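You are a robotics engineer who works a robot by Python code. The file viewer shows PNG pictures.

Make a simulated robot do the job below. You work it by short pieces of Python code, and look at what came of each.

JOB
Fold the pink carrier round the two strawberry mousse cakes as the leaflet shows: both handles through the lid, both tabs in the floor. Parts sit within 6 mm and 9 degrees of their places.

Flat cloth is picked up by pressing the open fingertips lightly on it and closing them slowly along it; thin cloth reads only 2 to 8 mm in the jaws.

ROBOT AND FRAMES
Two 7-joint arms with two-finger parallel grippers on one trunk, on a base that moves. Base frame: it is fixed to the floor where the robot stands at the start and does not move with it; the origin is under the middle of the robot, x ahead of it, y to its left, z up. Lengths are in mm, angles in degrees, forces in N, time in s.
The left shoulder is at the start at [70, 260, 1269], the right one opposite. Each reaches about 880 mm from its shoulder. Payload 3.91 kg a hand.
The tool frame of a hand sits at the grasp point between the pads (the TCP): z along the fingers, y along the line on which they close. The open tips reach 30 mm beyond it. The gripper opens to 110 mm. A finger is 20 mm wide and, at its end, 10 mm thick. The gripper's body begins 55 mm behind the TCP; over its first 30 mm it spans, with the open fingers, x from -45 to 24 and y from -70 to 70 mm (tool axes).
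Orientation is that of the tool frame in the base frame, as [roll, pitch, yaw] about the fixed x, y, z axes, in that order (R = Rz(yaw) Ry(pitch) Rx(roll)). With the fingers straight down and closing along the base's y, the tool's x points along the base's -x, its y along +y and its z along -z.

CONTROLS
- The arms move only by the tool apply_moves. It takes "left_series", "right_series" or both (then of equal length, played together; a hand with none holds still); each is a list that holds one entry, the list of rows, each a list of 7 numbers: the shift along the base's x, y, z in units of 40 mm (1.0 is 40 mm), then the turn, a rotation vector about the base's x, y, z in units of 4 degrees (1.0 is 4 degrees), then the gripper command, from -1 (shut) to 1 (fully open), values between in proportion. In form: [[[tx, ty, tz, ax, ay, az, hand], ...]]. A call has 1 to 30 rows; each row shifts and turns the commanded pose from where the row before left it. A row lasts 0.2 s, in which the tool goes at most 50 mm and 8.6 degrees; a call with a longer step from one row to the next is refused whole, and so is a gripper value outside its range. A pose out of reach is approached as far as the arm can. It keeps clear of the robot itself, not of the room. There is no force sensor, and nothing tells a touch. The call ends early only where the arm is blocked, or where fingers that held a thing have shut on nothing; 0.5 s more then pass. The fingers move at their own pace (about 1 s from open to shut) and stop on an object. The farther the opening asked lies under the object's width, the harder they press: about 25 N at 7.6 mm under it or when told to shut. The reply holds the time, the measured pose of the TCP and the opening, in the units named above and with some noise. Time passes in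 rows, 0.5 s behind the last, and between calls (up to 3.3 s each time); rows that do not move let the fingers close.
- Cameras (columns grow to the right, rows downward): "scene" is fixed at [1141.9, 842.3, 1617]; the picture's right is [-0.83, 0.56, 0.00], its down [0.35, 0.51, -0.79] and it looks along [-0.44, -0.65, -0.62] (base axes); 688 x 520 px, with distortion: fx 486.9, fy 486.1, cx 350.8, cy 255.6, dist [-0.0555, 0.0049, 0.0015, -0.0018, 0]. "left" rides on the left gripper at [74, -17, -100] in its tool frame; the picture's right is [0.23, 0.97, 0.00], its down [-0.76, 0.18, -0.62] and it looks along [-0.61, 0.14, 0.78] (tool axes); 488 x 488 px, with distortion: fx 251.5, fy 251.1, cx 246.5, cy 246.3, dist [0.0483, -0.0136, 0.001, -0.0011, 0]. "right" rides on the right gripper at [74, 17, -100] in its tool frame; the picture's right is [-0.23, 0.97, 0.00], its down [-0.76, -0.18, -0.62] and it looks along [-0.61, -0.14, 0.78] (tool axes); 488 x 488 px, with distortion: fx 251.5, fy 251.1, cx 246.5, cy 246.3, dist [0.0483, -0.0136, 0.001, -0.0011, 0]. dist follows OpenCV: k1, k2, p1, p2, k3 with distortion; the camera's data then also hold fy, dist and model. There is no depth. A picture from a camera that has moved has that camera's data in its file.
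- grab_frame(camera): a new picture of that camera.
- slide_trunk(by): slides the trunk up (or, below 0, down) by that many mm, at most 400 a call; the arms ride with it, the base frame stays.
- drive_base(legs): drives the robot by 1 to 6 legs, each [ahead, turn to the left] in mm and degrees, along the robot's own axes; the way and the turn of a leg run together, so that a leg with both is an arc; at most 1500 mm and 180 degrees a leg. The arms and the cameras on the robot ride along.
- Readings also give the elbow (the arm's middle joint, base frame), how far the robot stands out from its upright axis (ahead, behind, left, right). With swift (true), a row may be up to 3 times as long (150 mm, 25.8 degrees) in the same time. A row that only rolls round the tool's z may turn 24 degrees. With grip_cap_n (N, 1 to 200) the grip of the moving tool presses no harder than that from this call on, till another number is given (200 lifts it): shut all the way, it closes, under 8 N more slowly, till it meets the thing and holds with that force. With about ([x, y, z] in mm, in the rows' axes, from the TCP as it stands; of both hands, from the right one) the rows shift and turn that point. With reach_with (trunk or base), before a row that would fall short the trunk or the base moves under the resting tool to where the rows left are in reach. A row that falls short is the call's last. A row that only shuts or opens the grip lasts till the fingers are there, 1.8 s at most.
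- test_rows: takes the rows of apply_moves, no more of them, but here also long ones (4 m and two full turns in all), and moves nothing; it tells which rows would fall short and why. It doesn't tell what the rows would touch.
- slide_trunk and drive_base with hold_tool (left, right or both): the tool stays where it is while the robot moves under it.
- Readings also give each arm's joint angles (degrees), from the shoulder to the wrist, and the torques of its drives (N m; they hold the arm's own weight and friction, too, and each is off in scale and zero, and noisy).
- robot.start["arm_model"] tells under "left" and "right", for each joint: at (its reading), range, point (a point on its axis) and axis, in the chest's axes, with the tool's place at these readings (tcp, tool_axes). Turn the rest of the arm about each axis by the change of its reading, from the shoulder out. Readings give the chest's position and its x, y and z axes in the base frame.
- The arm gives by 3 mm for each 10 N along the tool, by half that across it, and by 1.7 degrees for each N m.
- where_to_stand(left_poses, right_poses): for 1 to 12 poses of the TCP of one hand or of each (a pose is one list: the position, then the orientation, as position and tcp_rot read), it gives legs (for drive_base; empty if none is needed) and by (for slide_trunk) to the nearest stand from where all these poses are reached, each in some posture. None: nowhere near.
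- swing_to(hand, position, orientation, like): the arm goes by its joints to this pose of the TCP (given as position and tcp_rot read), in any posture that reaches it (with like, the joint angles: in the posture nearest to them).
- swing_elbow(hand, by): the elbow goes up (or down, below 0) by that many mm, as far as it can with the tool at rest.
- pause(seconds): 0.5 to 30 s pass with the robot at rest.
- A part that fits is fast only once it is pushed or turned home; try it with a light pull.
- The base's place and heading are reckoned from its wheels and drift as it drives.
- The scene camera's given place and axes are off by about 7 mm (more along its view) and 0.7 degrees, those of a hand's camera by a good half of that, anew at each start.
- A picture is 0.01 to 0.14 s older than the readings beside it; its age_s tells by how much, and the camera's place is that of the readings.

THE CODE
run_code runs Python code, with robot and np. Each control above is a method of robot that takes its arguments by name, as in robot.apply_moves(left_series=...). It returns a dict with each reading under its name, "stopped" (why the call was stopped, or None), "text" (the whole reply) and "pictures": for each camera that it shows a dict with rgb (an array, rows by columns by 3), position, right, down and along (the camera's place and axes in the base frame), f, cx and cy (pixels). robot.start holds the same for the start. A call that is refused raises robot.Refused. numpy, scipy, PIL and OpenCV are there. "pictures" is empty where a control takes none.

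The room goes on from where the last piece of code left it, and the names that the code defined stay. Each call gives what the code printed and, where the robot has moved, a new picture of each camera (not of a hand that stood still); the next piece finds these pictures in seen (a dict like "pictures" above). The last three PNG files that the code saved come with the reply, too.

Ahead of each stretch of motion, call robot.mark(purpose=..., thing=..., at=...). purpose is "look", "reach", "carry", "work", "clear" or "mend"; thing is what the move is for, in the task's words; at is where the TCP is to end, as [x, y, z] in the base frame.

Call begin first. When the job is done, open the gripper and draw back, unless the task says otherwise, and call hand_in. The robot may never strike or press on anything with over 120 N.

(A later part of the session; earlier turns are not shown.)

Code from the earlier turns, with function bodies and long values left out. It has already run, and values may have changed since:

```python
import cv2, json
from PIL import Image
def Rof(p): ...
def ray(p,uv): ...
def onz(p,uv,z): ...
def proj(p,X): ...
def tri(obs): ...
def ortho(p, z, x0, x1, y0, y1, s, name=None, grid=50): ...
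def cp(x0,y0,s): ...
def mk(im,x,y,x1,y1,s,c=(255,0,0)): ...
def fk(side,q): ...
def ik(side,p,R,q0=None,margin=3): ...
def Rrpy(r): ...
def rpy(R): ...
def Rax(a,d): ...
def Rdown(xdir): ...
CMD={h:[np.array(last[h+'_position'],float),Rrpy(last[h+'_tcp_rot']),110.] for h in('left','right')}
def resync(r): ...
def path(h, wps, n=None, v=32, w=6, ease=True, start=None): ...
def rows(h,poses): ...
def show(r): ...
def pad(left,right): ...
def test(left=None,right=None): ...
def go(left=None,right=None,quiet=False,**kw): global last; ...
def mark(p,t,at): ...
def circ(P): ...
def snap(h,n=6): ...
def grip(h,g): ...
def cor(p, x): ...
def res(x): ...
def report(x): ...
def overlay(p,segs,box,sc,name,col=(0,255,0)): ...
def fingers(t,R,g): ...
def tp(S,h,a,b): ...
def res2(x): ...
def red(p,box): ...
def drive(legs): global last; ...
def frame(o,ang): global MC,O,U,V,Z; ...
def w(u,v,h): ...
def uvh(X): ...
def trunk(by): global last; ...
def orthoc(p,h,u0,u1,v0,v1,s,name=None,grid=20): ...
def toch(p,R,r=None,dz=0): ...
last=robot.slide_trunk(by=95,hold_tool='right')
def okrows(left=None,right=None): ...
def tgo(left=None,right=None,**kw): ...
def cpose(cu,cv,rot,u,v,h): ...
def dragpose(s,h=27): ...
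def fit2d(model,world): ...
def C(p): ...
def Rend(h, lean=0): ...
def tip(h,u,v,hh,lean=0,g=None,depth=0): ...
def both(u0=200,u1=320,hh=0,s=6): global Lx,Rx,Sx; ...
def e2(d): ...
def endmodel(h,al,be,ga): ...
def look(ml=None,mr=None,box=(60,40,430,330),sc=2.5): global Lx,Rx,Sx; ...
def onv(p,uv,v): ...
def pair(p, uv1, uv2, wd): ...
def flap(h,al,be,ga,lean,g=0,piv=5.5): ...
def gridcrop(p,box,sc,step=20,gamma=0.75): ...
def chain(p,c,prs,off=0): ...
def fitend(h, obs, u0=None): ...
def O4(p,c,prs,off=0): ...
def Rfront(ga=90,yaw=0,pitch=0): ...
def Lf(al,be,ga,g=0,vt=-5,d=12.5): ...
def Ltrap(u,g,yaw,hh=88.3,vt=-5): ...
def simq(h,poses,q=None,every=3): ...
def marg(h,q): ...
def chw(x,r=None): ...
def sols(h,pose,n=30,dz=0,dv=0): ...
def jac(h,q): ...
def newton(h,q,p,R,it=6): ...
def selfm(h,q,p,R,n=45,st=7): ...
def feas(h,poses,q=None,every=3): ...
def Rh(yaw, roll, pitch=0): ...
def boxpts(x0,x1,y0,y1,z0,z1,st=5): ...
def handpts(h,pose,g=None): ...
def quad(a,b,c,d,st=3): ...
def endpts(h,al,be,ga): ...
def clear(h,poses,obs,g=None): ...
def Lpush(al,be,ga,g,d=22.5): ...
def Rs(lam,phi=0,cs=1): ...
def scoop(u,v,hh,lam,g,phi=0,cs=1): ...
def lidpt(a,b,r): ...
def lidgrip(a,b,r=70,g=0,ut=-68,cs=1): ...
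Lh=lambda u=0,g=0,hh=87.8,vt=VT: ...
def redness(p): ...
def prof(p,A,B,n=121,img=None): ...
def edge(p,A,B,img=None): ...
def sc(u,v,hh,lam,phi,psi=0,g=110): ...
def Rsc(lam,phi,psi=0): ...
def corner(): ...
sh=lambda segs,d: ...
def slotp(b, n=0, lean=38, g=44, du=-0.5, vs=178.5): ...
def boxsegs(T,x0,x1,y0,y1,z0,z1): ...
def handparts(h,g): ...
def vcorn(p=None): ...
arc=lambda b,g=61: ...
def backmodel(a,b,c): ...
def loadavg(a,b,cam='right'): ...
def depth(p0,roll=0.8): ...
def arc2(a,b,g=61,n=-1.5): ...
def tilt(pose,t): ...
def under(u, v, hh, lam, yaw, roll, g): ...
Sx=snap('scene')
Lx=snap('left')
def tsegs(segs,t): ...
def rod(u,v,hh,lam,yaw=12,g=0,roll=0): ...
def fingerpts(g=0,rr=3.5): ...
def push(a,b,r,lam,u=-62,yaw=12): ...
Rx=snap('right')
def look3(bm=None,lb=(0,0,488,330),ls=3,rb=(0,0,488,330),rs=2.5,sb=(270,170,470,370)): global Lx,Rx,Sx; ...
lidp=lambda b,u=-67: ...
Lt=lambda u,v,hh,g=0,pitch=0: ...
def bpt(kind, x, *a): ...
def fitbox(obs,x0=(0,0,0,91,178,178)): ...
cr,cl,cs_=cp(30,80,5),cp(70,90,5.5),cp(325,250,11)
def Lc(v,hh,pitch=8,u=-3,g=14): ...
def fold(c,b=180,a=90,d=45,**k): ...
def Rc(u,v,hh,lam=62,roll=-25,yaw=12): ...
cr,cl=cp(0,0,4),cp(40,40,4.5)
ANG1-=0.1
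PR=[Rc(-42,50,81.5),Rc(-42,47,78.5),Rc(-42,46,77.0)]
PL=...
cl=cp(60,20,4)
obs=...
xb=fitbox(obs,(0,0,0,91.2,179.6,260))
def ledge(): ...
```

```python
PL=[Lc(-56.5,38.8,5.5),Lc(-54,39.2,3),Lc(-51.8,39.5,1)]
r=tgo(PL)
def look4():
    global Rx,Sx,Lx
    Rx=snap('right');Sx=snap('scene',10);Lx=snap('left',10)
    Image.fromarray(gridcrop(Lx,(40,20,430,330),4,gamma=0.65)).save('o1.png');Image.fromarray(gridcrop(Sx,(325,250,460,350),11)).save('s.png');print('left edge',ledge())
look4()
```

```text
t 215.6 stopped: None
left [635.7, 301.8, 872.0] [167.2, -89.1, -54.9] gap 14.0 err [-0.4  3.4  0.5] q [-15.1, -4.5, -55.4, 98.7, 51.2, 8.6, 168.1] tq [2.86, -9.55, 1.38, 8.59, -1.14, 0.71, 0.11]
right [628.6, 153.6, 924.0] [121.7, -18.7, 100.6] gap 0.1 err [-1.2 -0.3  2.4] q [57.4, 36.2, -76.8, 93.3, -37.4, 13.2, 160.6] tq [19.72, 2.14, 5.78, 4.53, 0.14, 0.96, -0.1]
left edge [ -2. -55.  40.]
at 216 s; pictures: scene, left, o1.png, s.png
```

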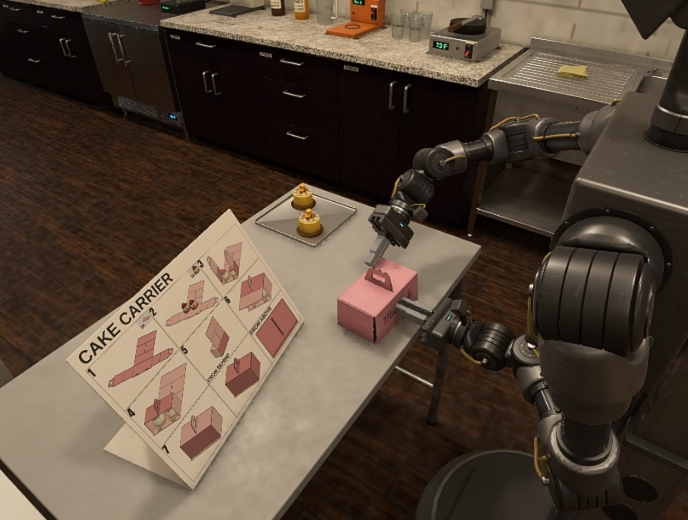

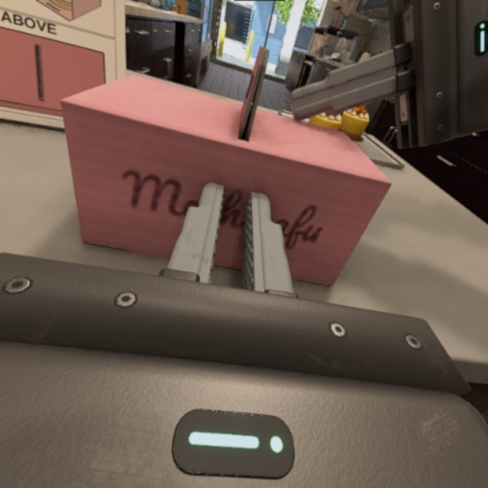

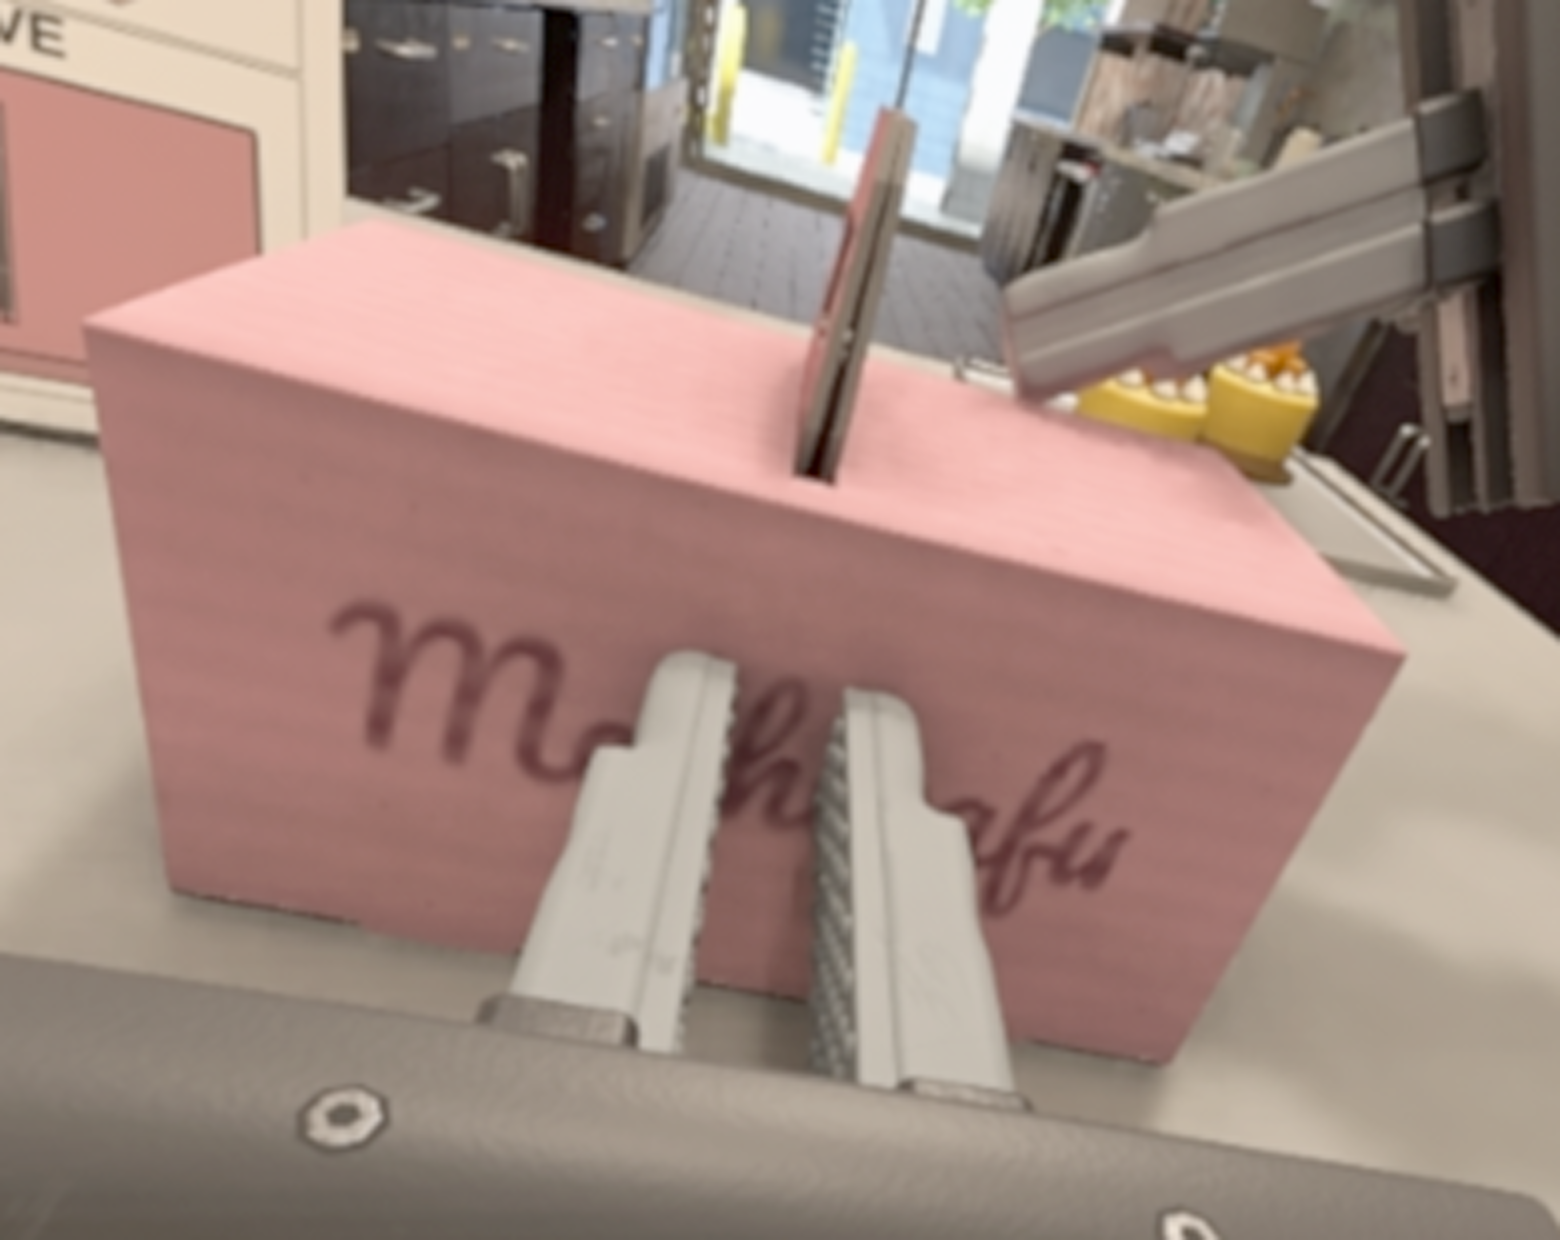

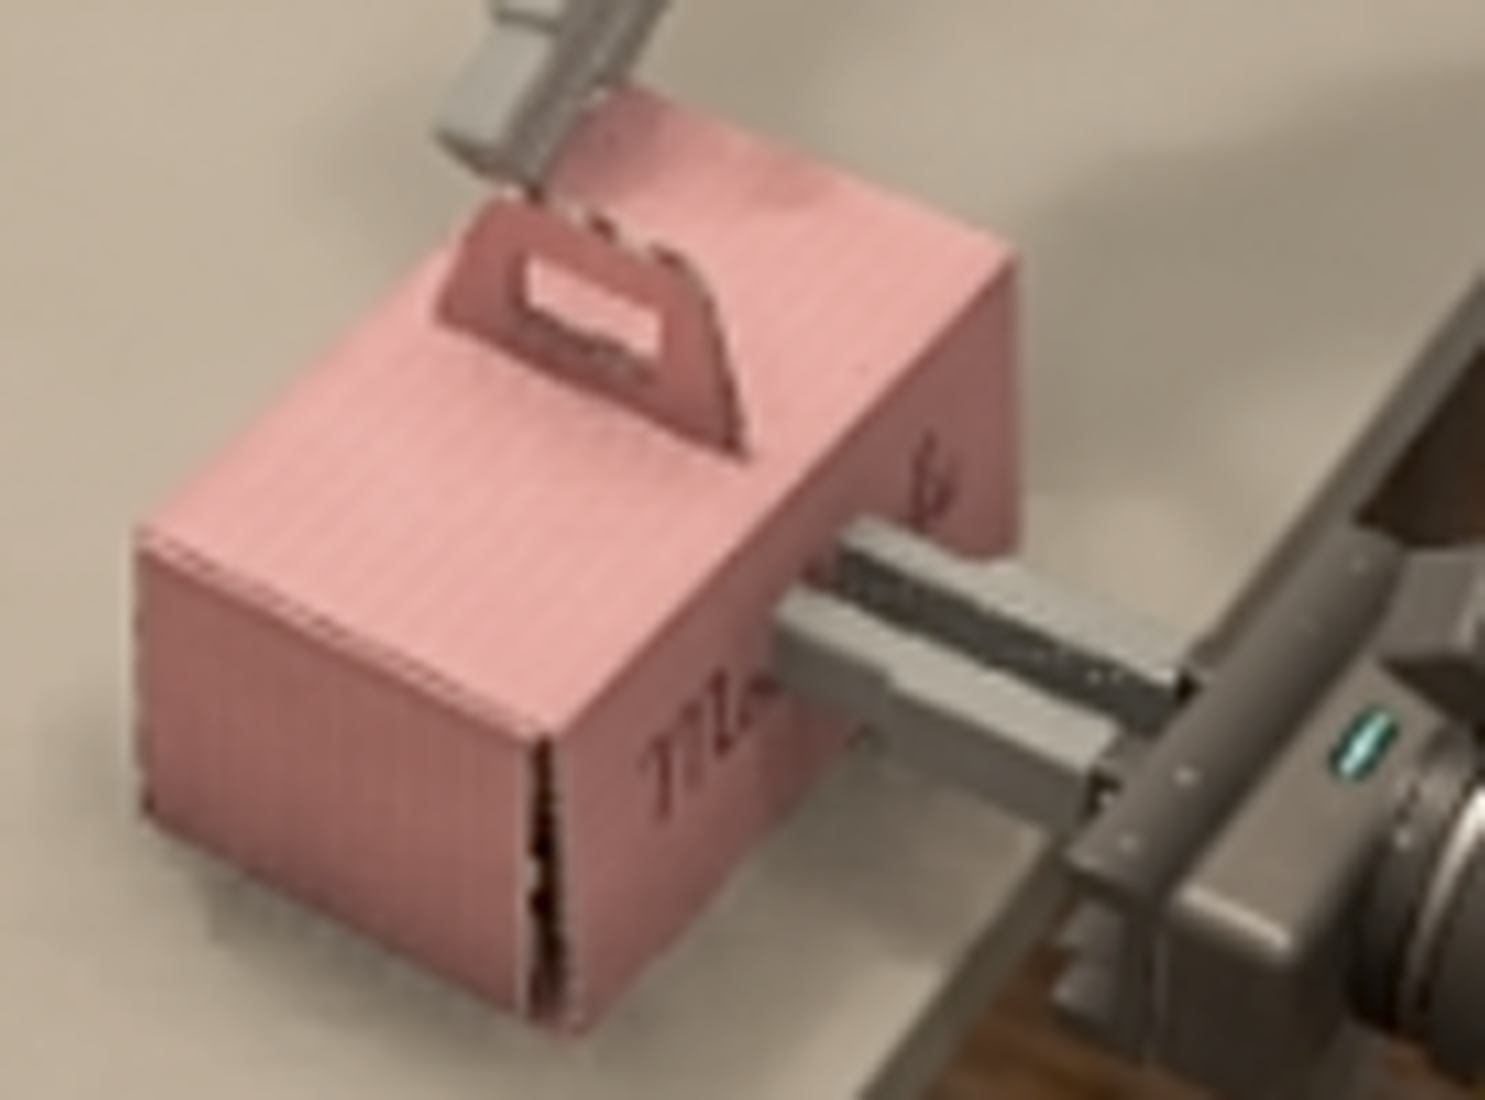

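```python
def frontview(p,v,u0,u1,h0,h1,s,gamma=0.7):
    hs=h1-np.arange(int((h1-h0)*s))/s;us=u1-np.arange(int((u1-u0)*s))/s
    HH,UU=np.meshgrid(hs,us,indexing='ij');X=O+UU.reshape(-1,1)*U+v*V+HH.reshape(-1,1)*Z
    uv=proj(C(p),X).reshape(*UU.shape,2).astype(np.float32)
    return (255*(cv2.remap(p['rgb'],uv[...,0],uv[...,1],cv2.INTER_CUBIC)/255.)**gamma).astype(np.uint8)
Image.fromarray(np.vstack([gridcrop(Lx,(70,225,180,275),14,gamma=0.6),gridcrop(Lx,(240,255,350,305),14,gamma=0.6)])).save('o1.png')
cl=cp(40,20,4)
obs=[(Lx,cl(171,888),'w',86.7,78,0.75),(Lx,cl(1170,1060),'w',-86.7,78,0.75),(Lx,cl(382,218),'l',86.7,0,0.75),(Lx,cl(1213,448),'l',-86.7,0,0.75),(Lx,cl(814,482),'l',0,88,0.75),(Lx,cl(84,323),'l',86.7,98.5,0.5),(Lx,cl(1409,655),'l',-86.7,98.5,0.5),
(Sx,cs_(573,1040),'w',86.7,78,0),(Sx,cs_(1022,550),'w',-86.7,78,0),(Sx,cs_(1020,254),'l',-86.7,98.5,0.5),(Sx,cs_(555,735),'l',86.7,98.5,0.5),(Sx,cs_(136,535),'l',86.7,0,0.75),(Sx,cs_(139,814),'f',86.7,50,-1)]
xb=fitbox(obs,(0,0,0,90.2,179.6,264))
Image.fromarray(gridcrop(Rx,(0,0,320,290),4)).save('o2.png')
```

```text
du -0.7 dv 0.8 yaw -0.22 a 89.7 b 180.4 c 263.7 cam offs [ 0.4  1.2  0.8 -0.4 -1.2 -0.6] rms 0.50 front crease [-48.1  77.6] edge [-56.6   0.1]
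[-0.9, -1.4, 1.4, -0.2, -0.7, 0.0, 0.2, 0.3, 0.2, 0.6, 0.2, 0.5, -0.4, 0.2, 0.3, 0.2, -0.1, -0.7, -0.1, -0.1, -0.1, 0.9, -0.4, -0.6, 0.0, -0.1]
at 216 s; pictures: o1.png, o2.png
```

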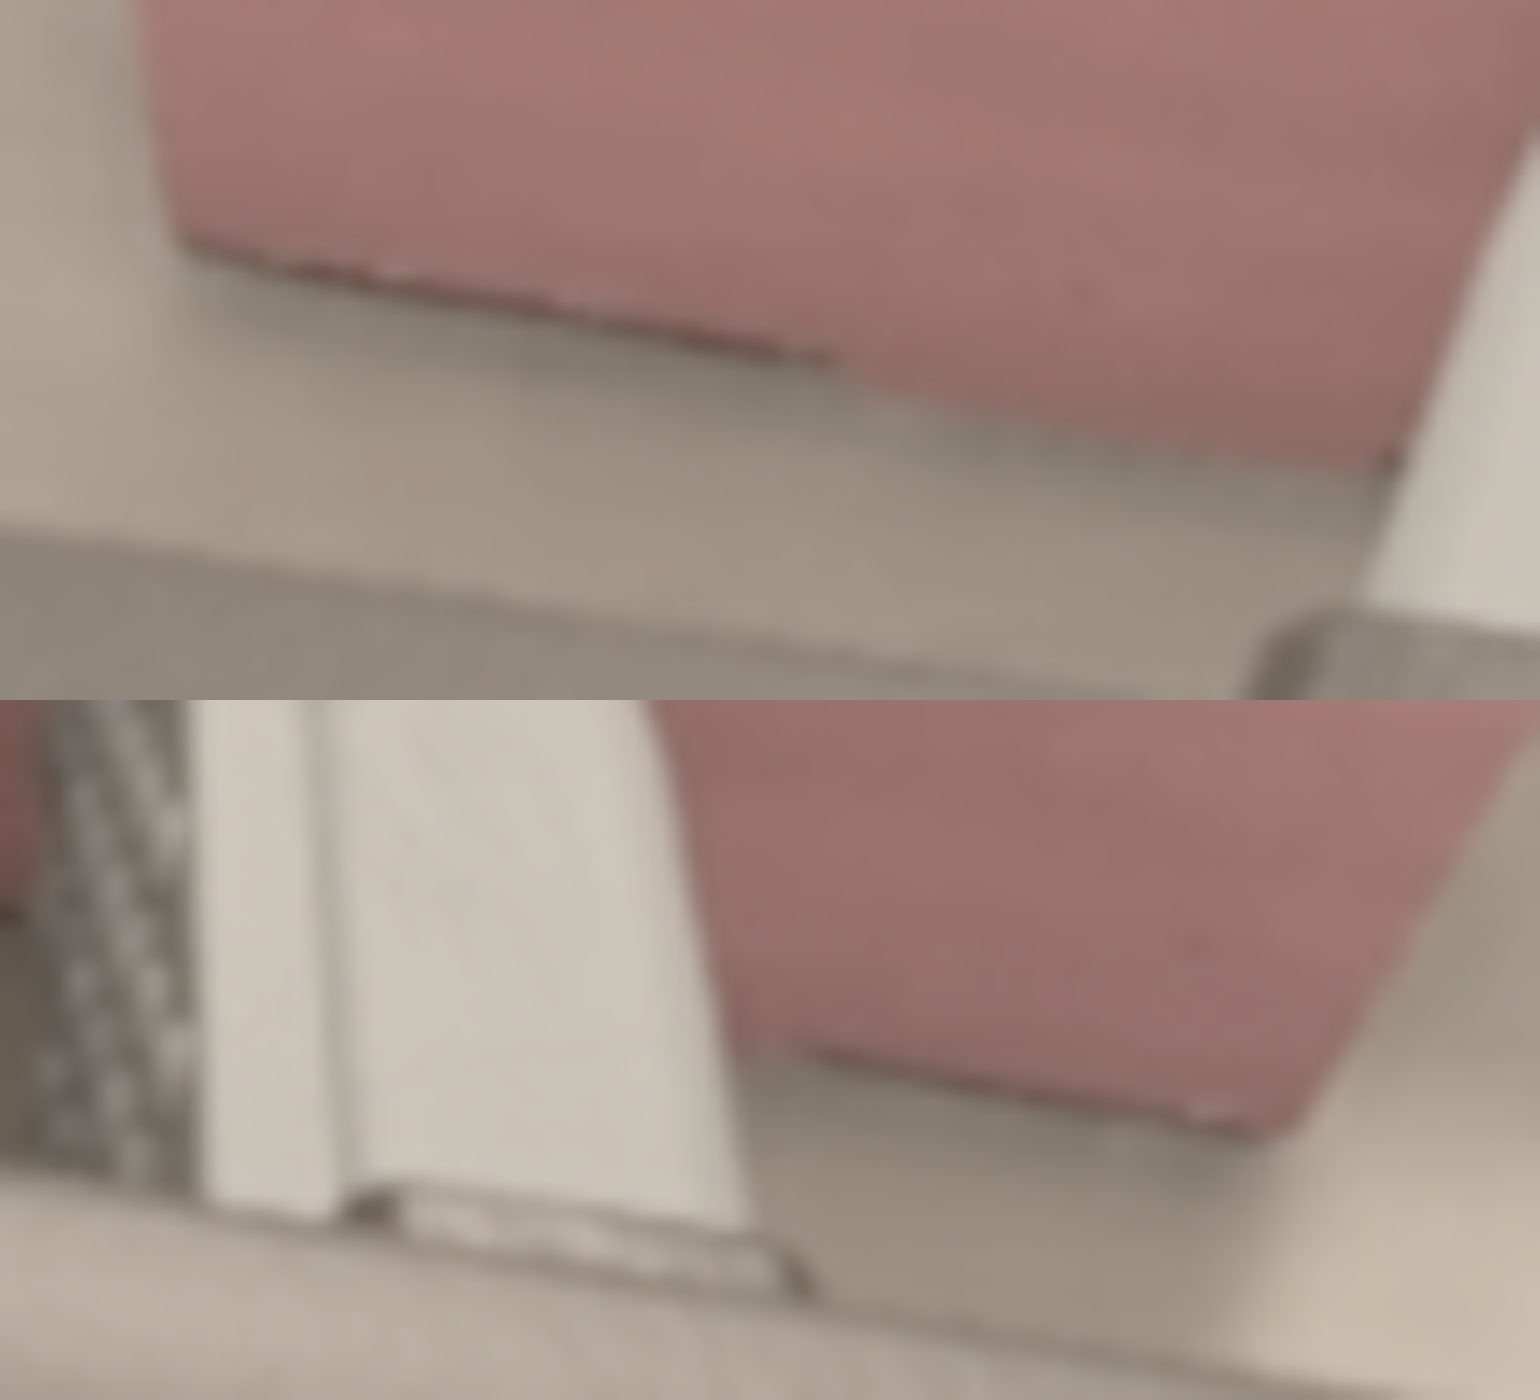

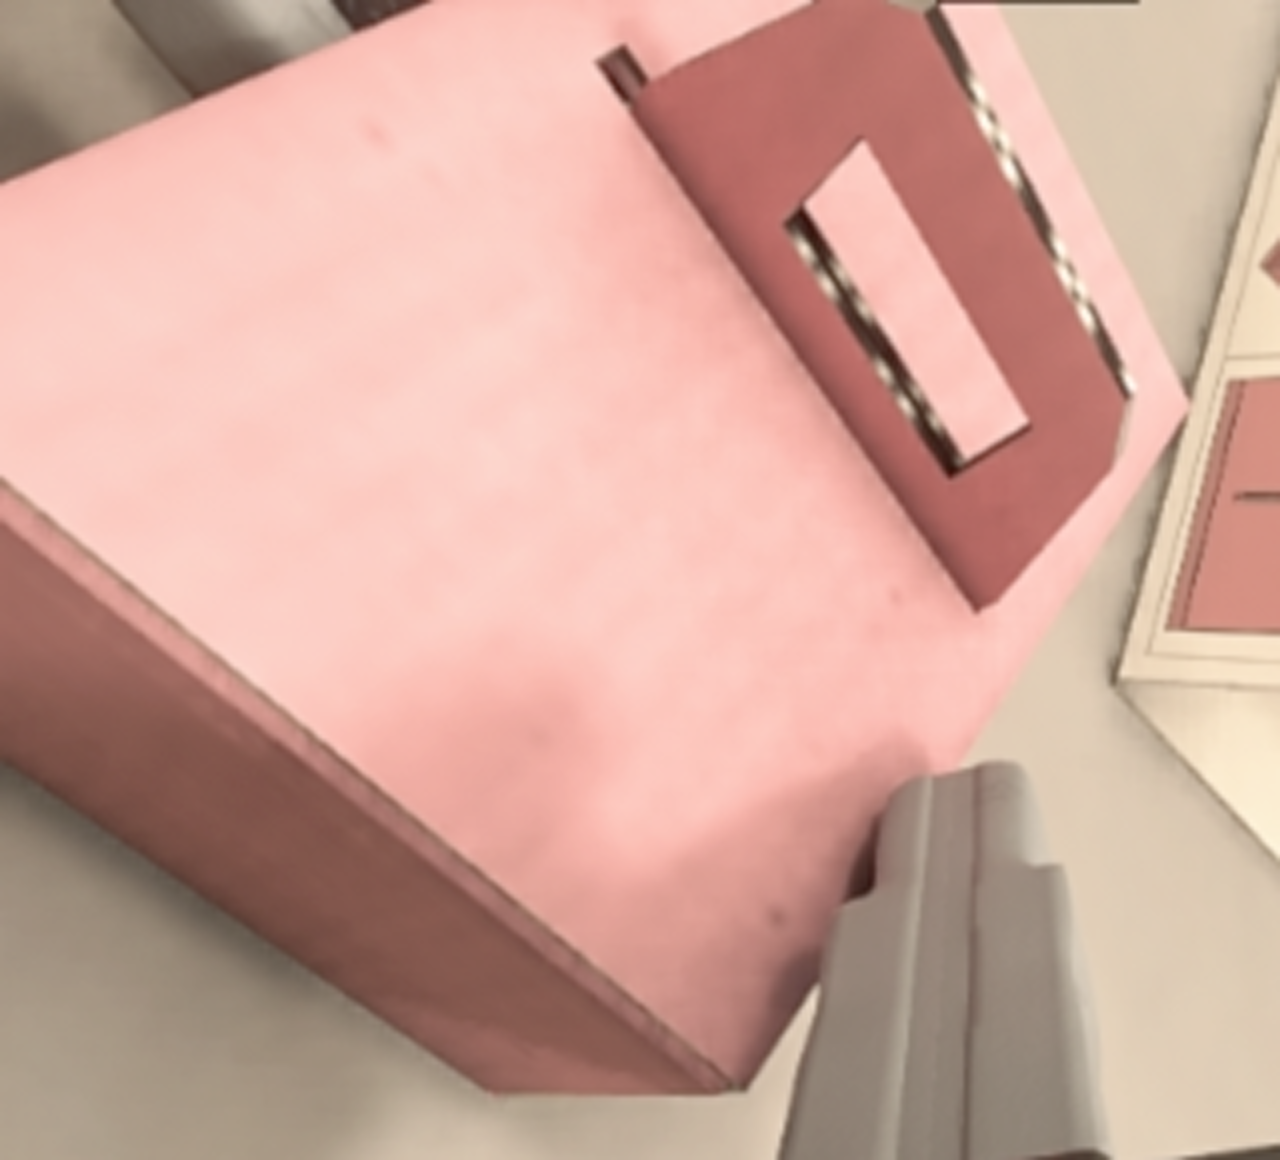

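```python
Lx0,Rx0,Sx0=Lx,Rx,Sx
r=tgo([Lc(-52.8,41.3,1),Lc(-52.8,43.5,1)])
look4()
Image.fromarray(np.vstack([gridcrop(Lx,(70,225,180,275),14,gamma=0.6),gridcrop(Lx,(240,255,350,305),14,gamma=0.6)])).save('o2.png')
```

```text
t 216.3 stopped: None
left [635.7, 301.1, 873.9] [175.5, -88.9, -63.3] gap 14.0 err [-0.   1.7 -1.6] q [-15.2, -4.5, -55.5, 99.4, 51.1, 8.1, 167.4] tq [2.56, -8.76, 1.05, 9.67, -0.9, 1.12, 0.05]
right [629.1, 152.3, 924.2] [121.7, -18.7, 100.6] gap 0.1 err [-0.7 -1.6  2.6] q [57.4, 36.2, -76.7, 93.3, -37.4, 13.2, 160.6] tq [19.81, 1.82, 5.47, 3.97, 0.13, 0.8, -0.13]
left edge [ -2.3 -54.4  41.8]
at 216 s; pictures: scene, left, o1.png, s.png, o2.png
```

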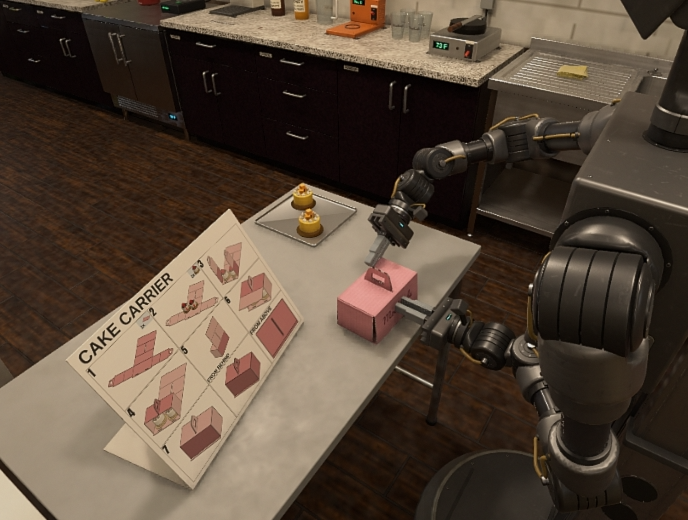

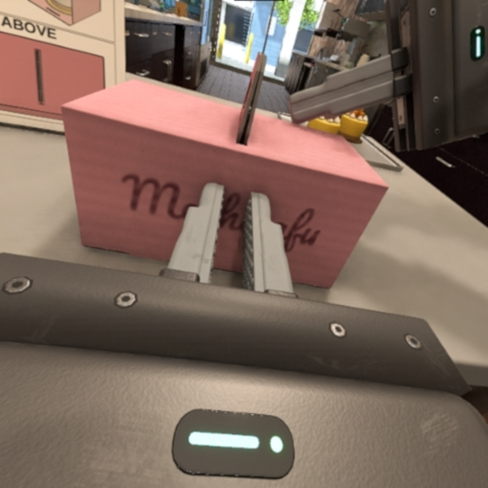

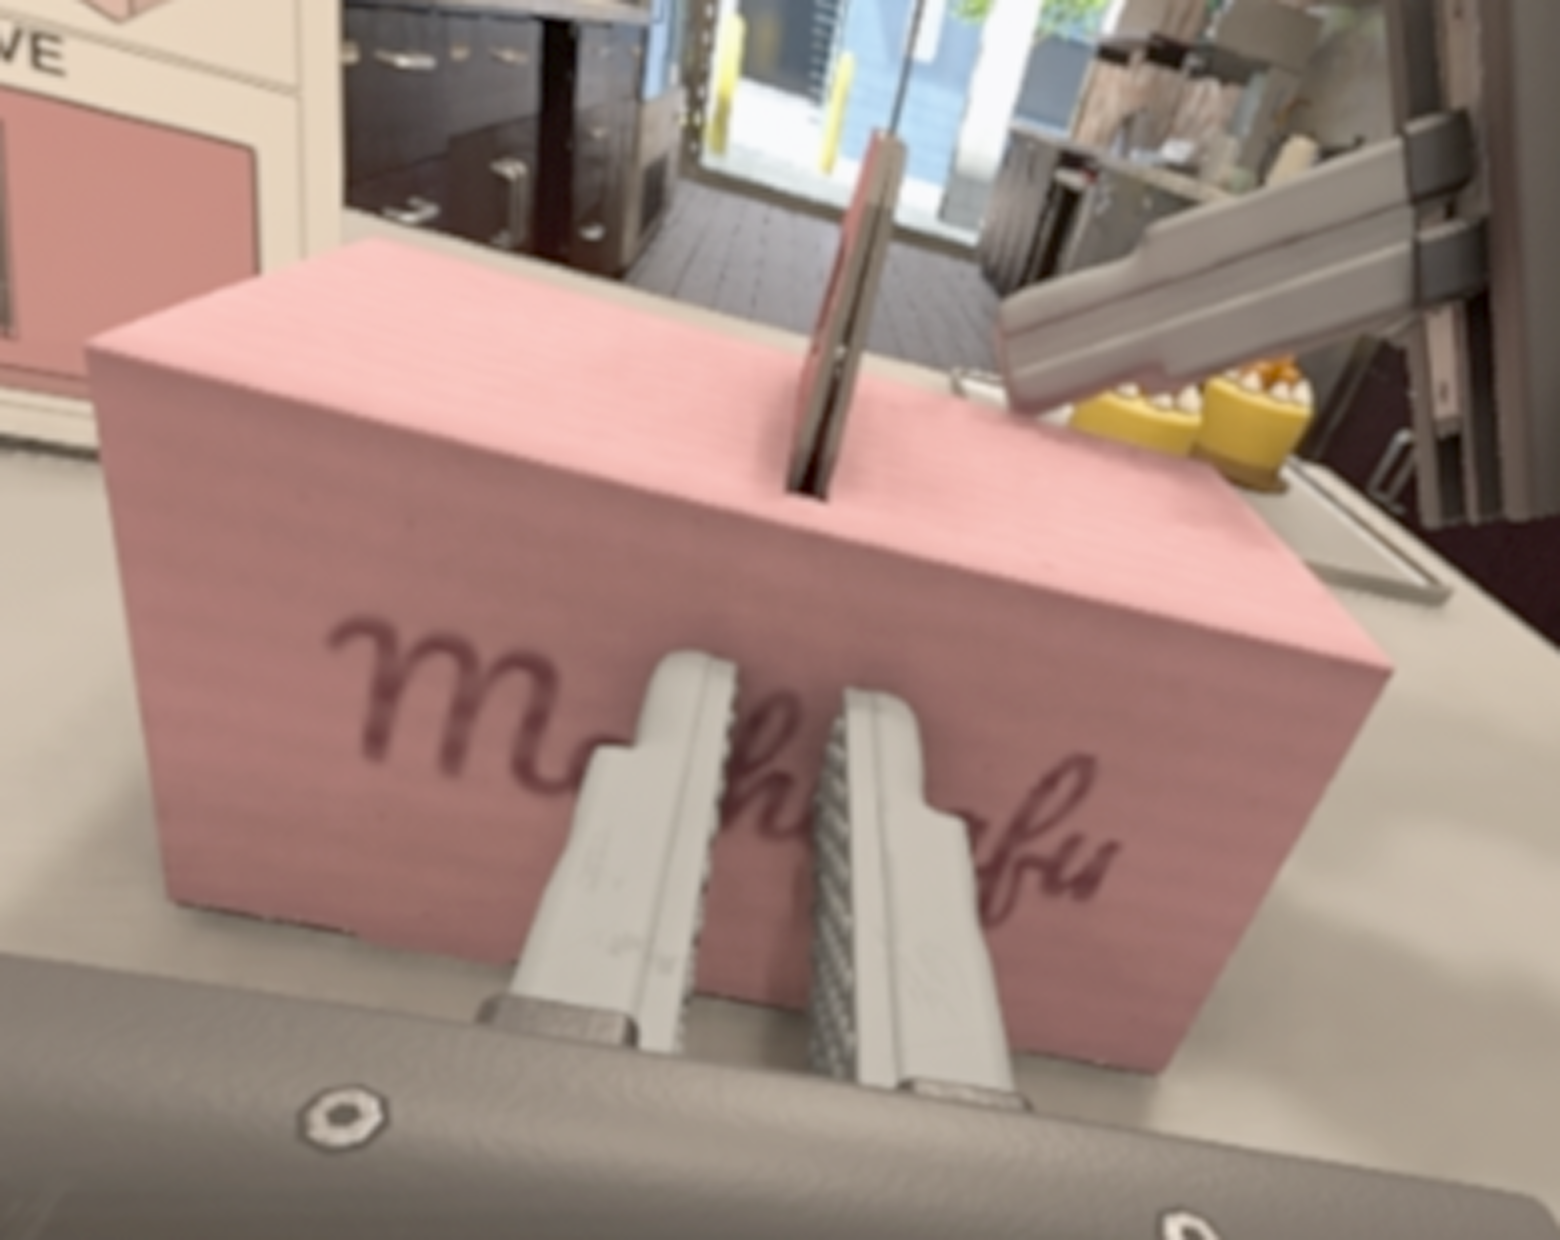

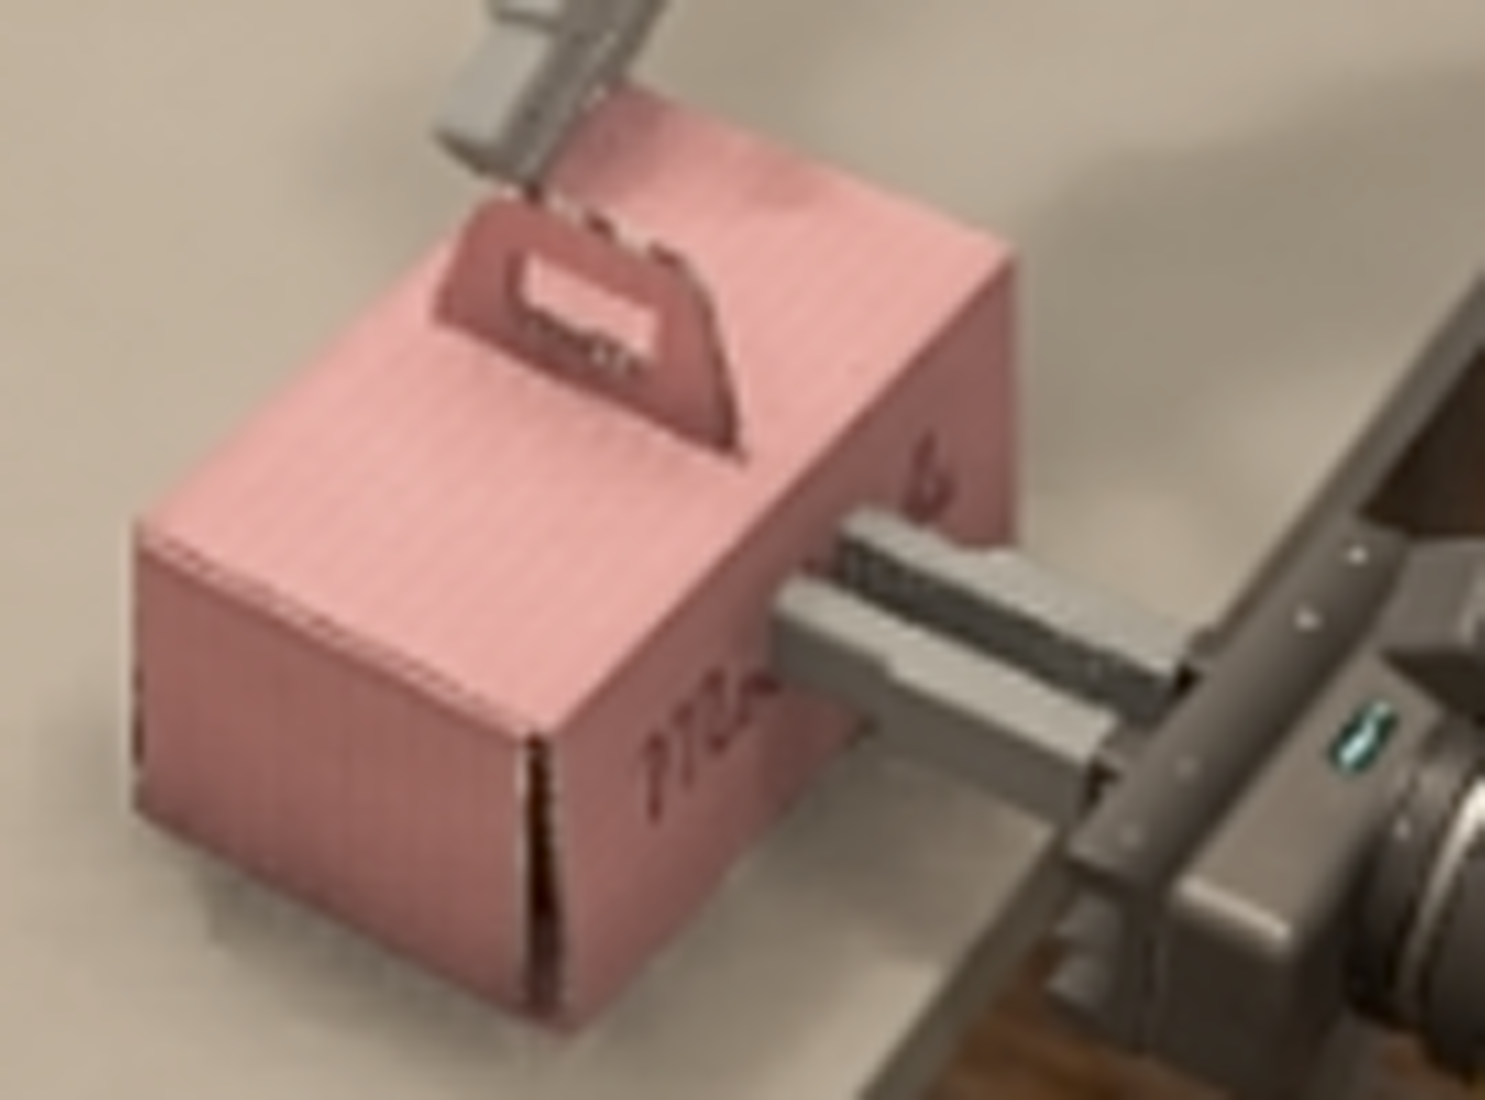

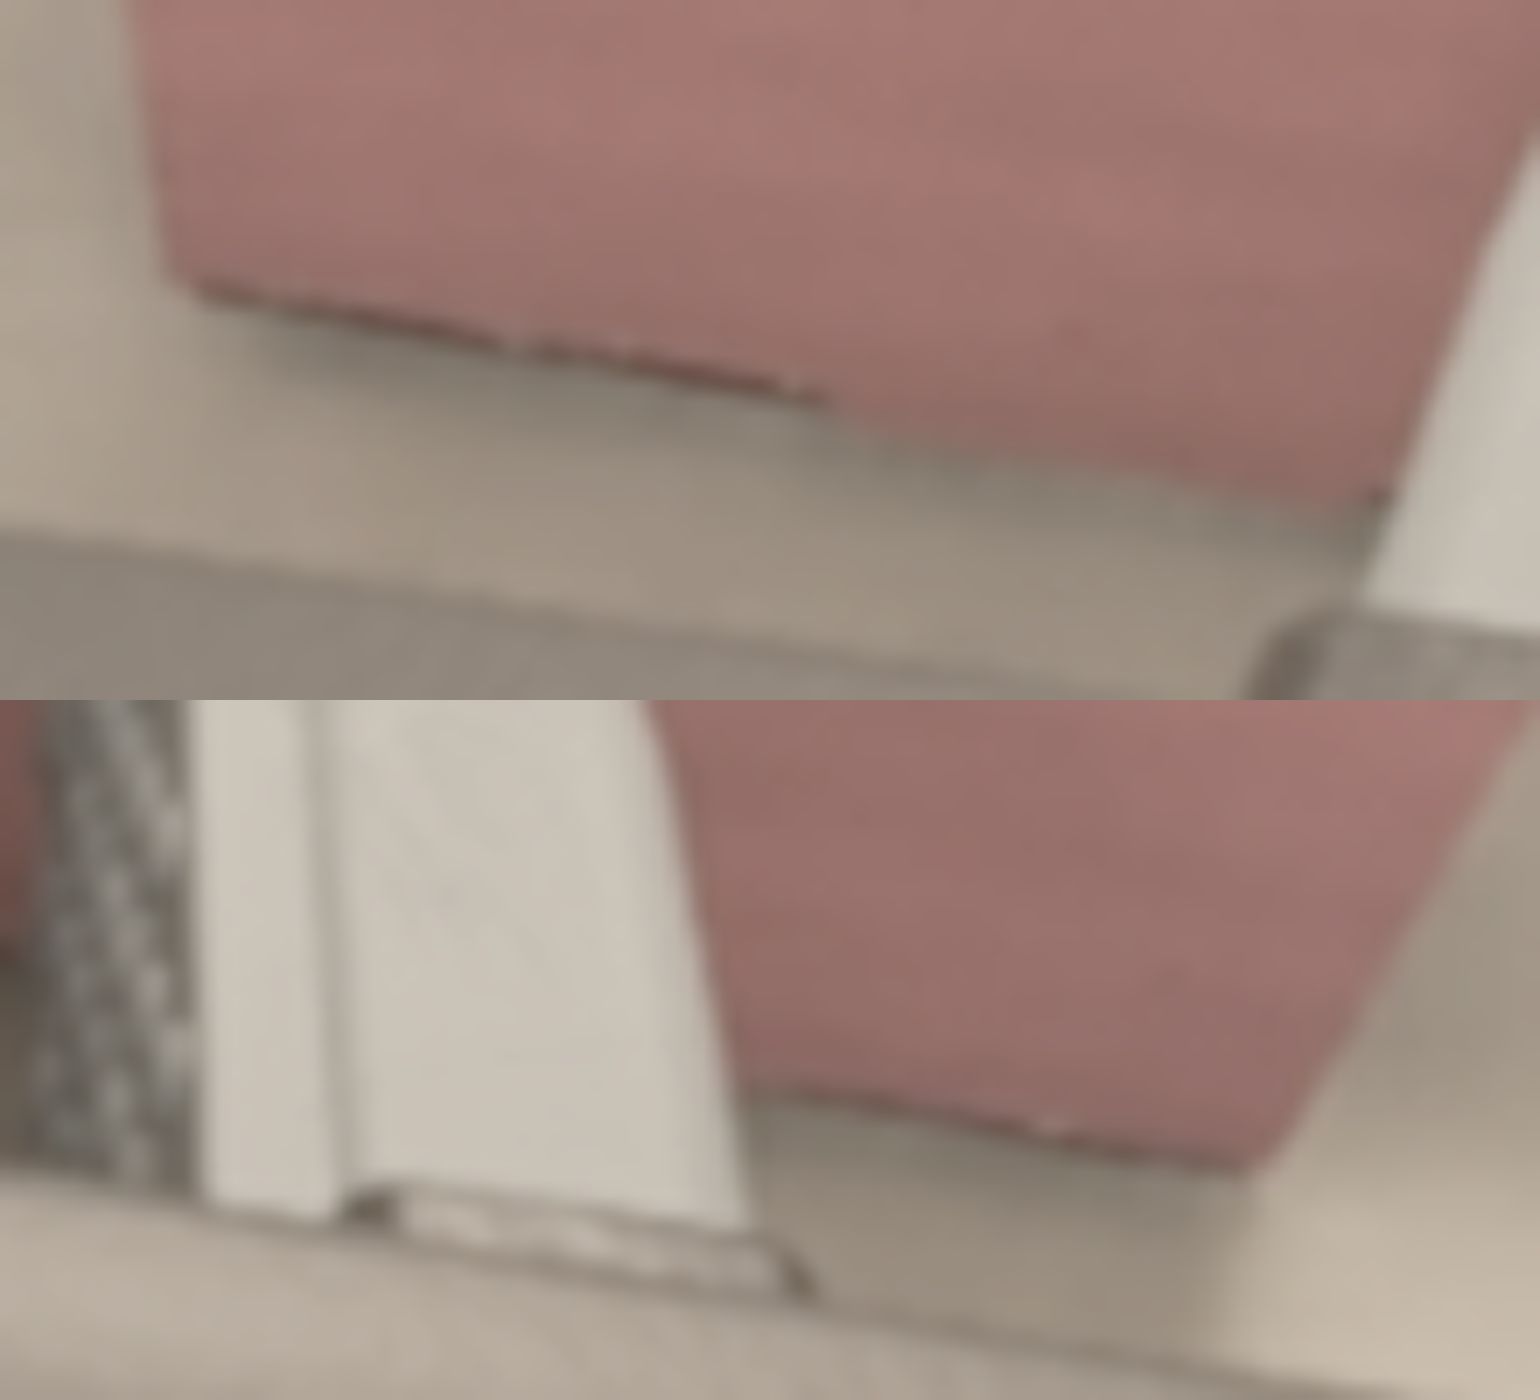

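```python
def fl(c,d,lift=0,pitch=3,u=-3):
    P=np.array([-46.3,78+lift])+d*e2(c)+2.0*e2(c-90);return Lc(*P,pitch,u)
PL=[fl(256,39,pitch=2),fl(247,40),fl(238,41),fl(232,41)]
mark('mend','front wall of the carrier',PL[-1][0])
r=tgo(PL)
look4()
Image.fromarray(gridcrop(Rx,(0,0,320,290),4)).save('o2.png')
```

```text
t 217.5 stopped: None
left [628.7, 318.5, 879.9] [177.6, -87.1, -65.4] gap 14.3 err [ 0.5  0.7 -0.1] q [-17.1, -3.7, -57.7, 102.8, 53.0, 6.5, 165.2] tq [-0.92, -7.28, 0.54, 8.34, -0.67, 0.86, 0.09]
right [629.0, 152.8, 924.2] [121.6, -18.8, 100.7] gap 0.1 err [-0.8 -1.1  2.6] q [57.3, 36.2, -76.8, 93.2, -37.4, 13.3, 160.6] tq [19.56, 2.73, 6.31, 3.4, 0.2, 0.58, -0.01]
left edge [ -2.3 -73.5  46.9]
at 217 s; pictures: scene, left, o1.png, s.png, o2.png
```

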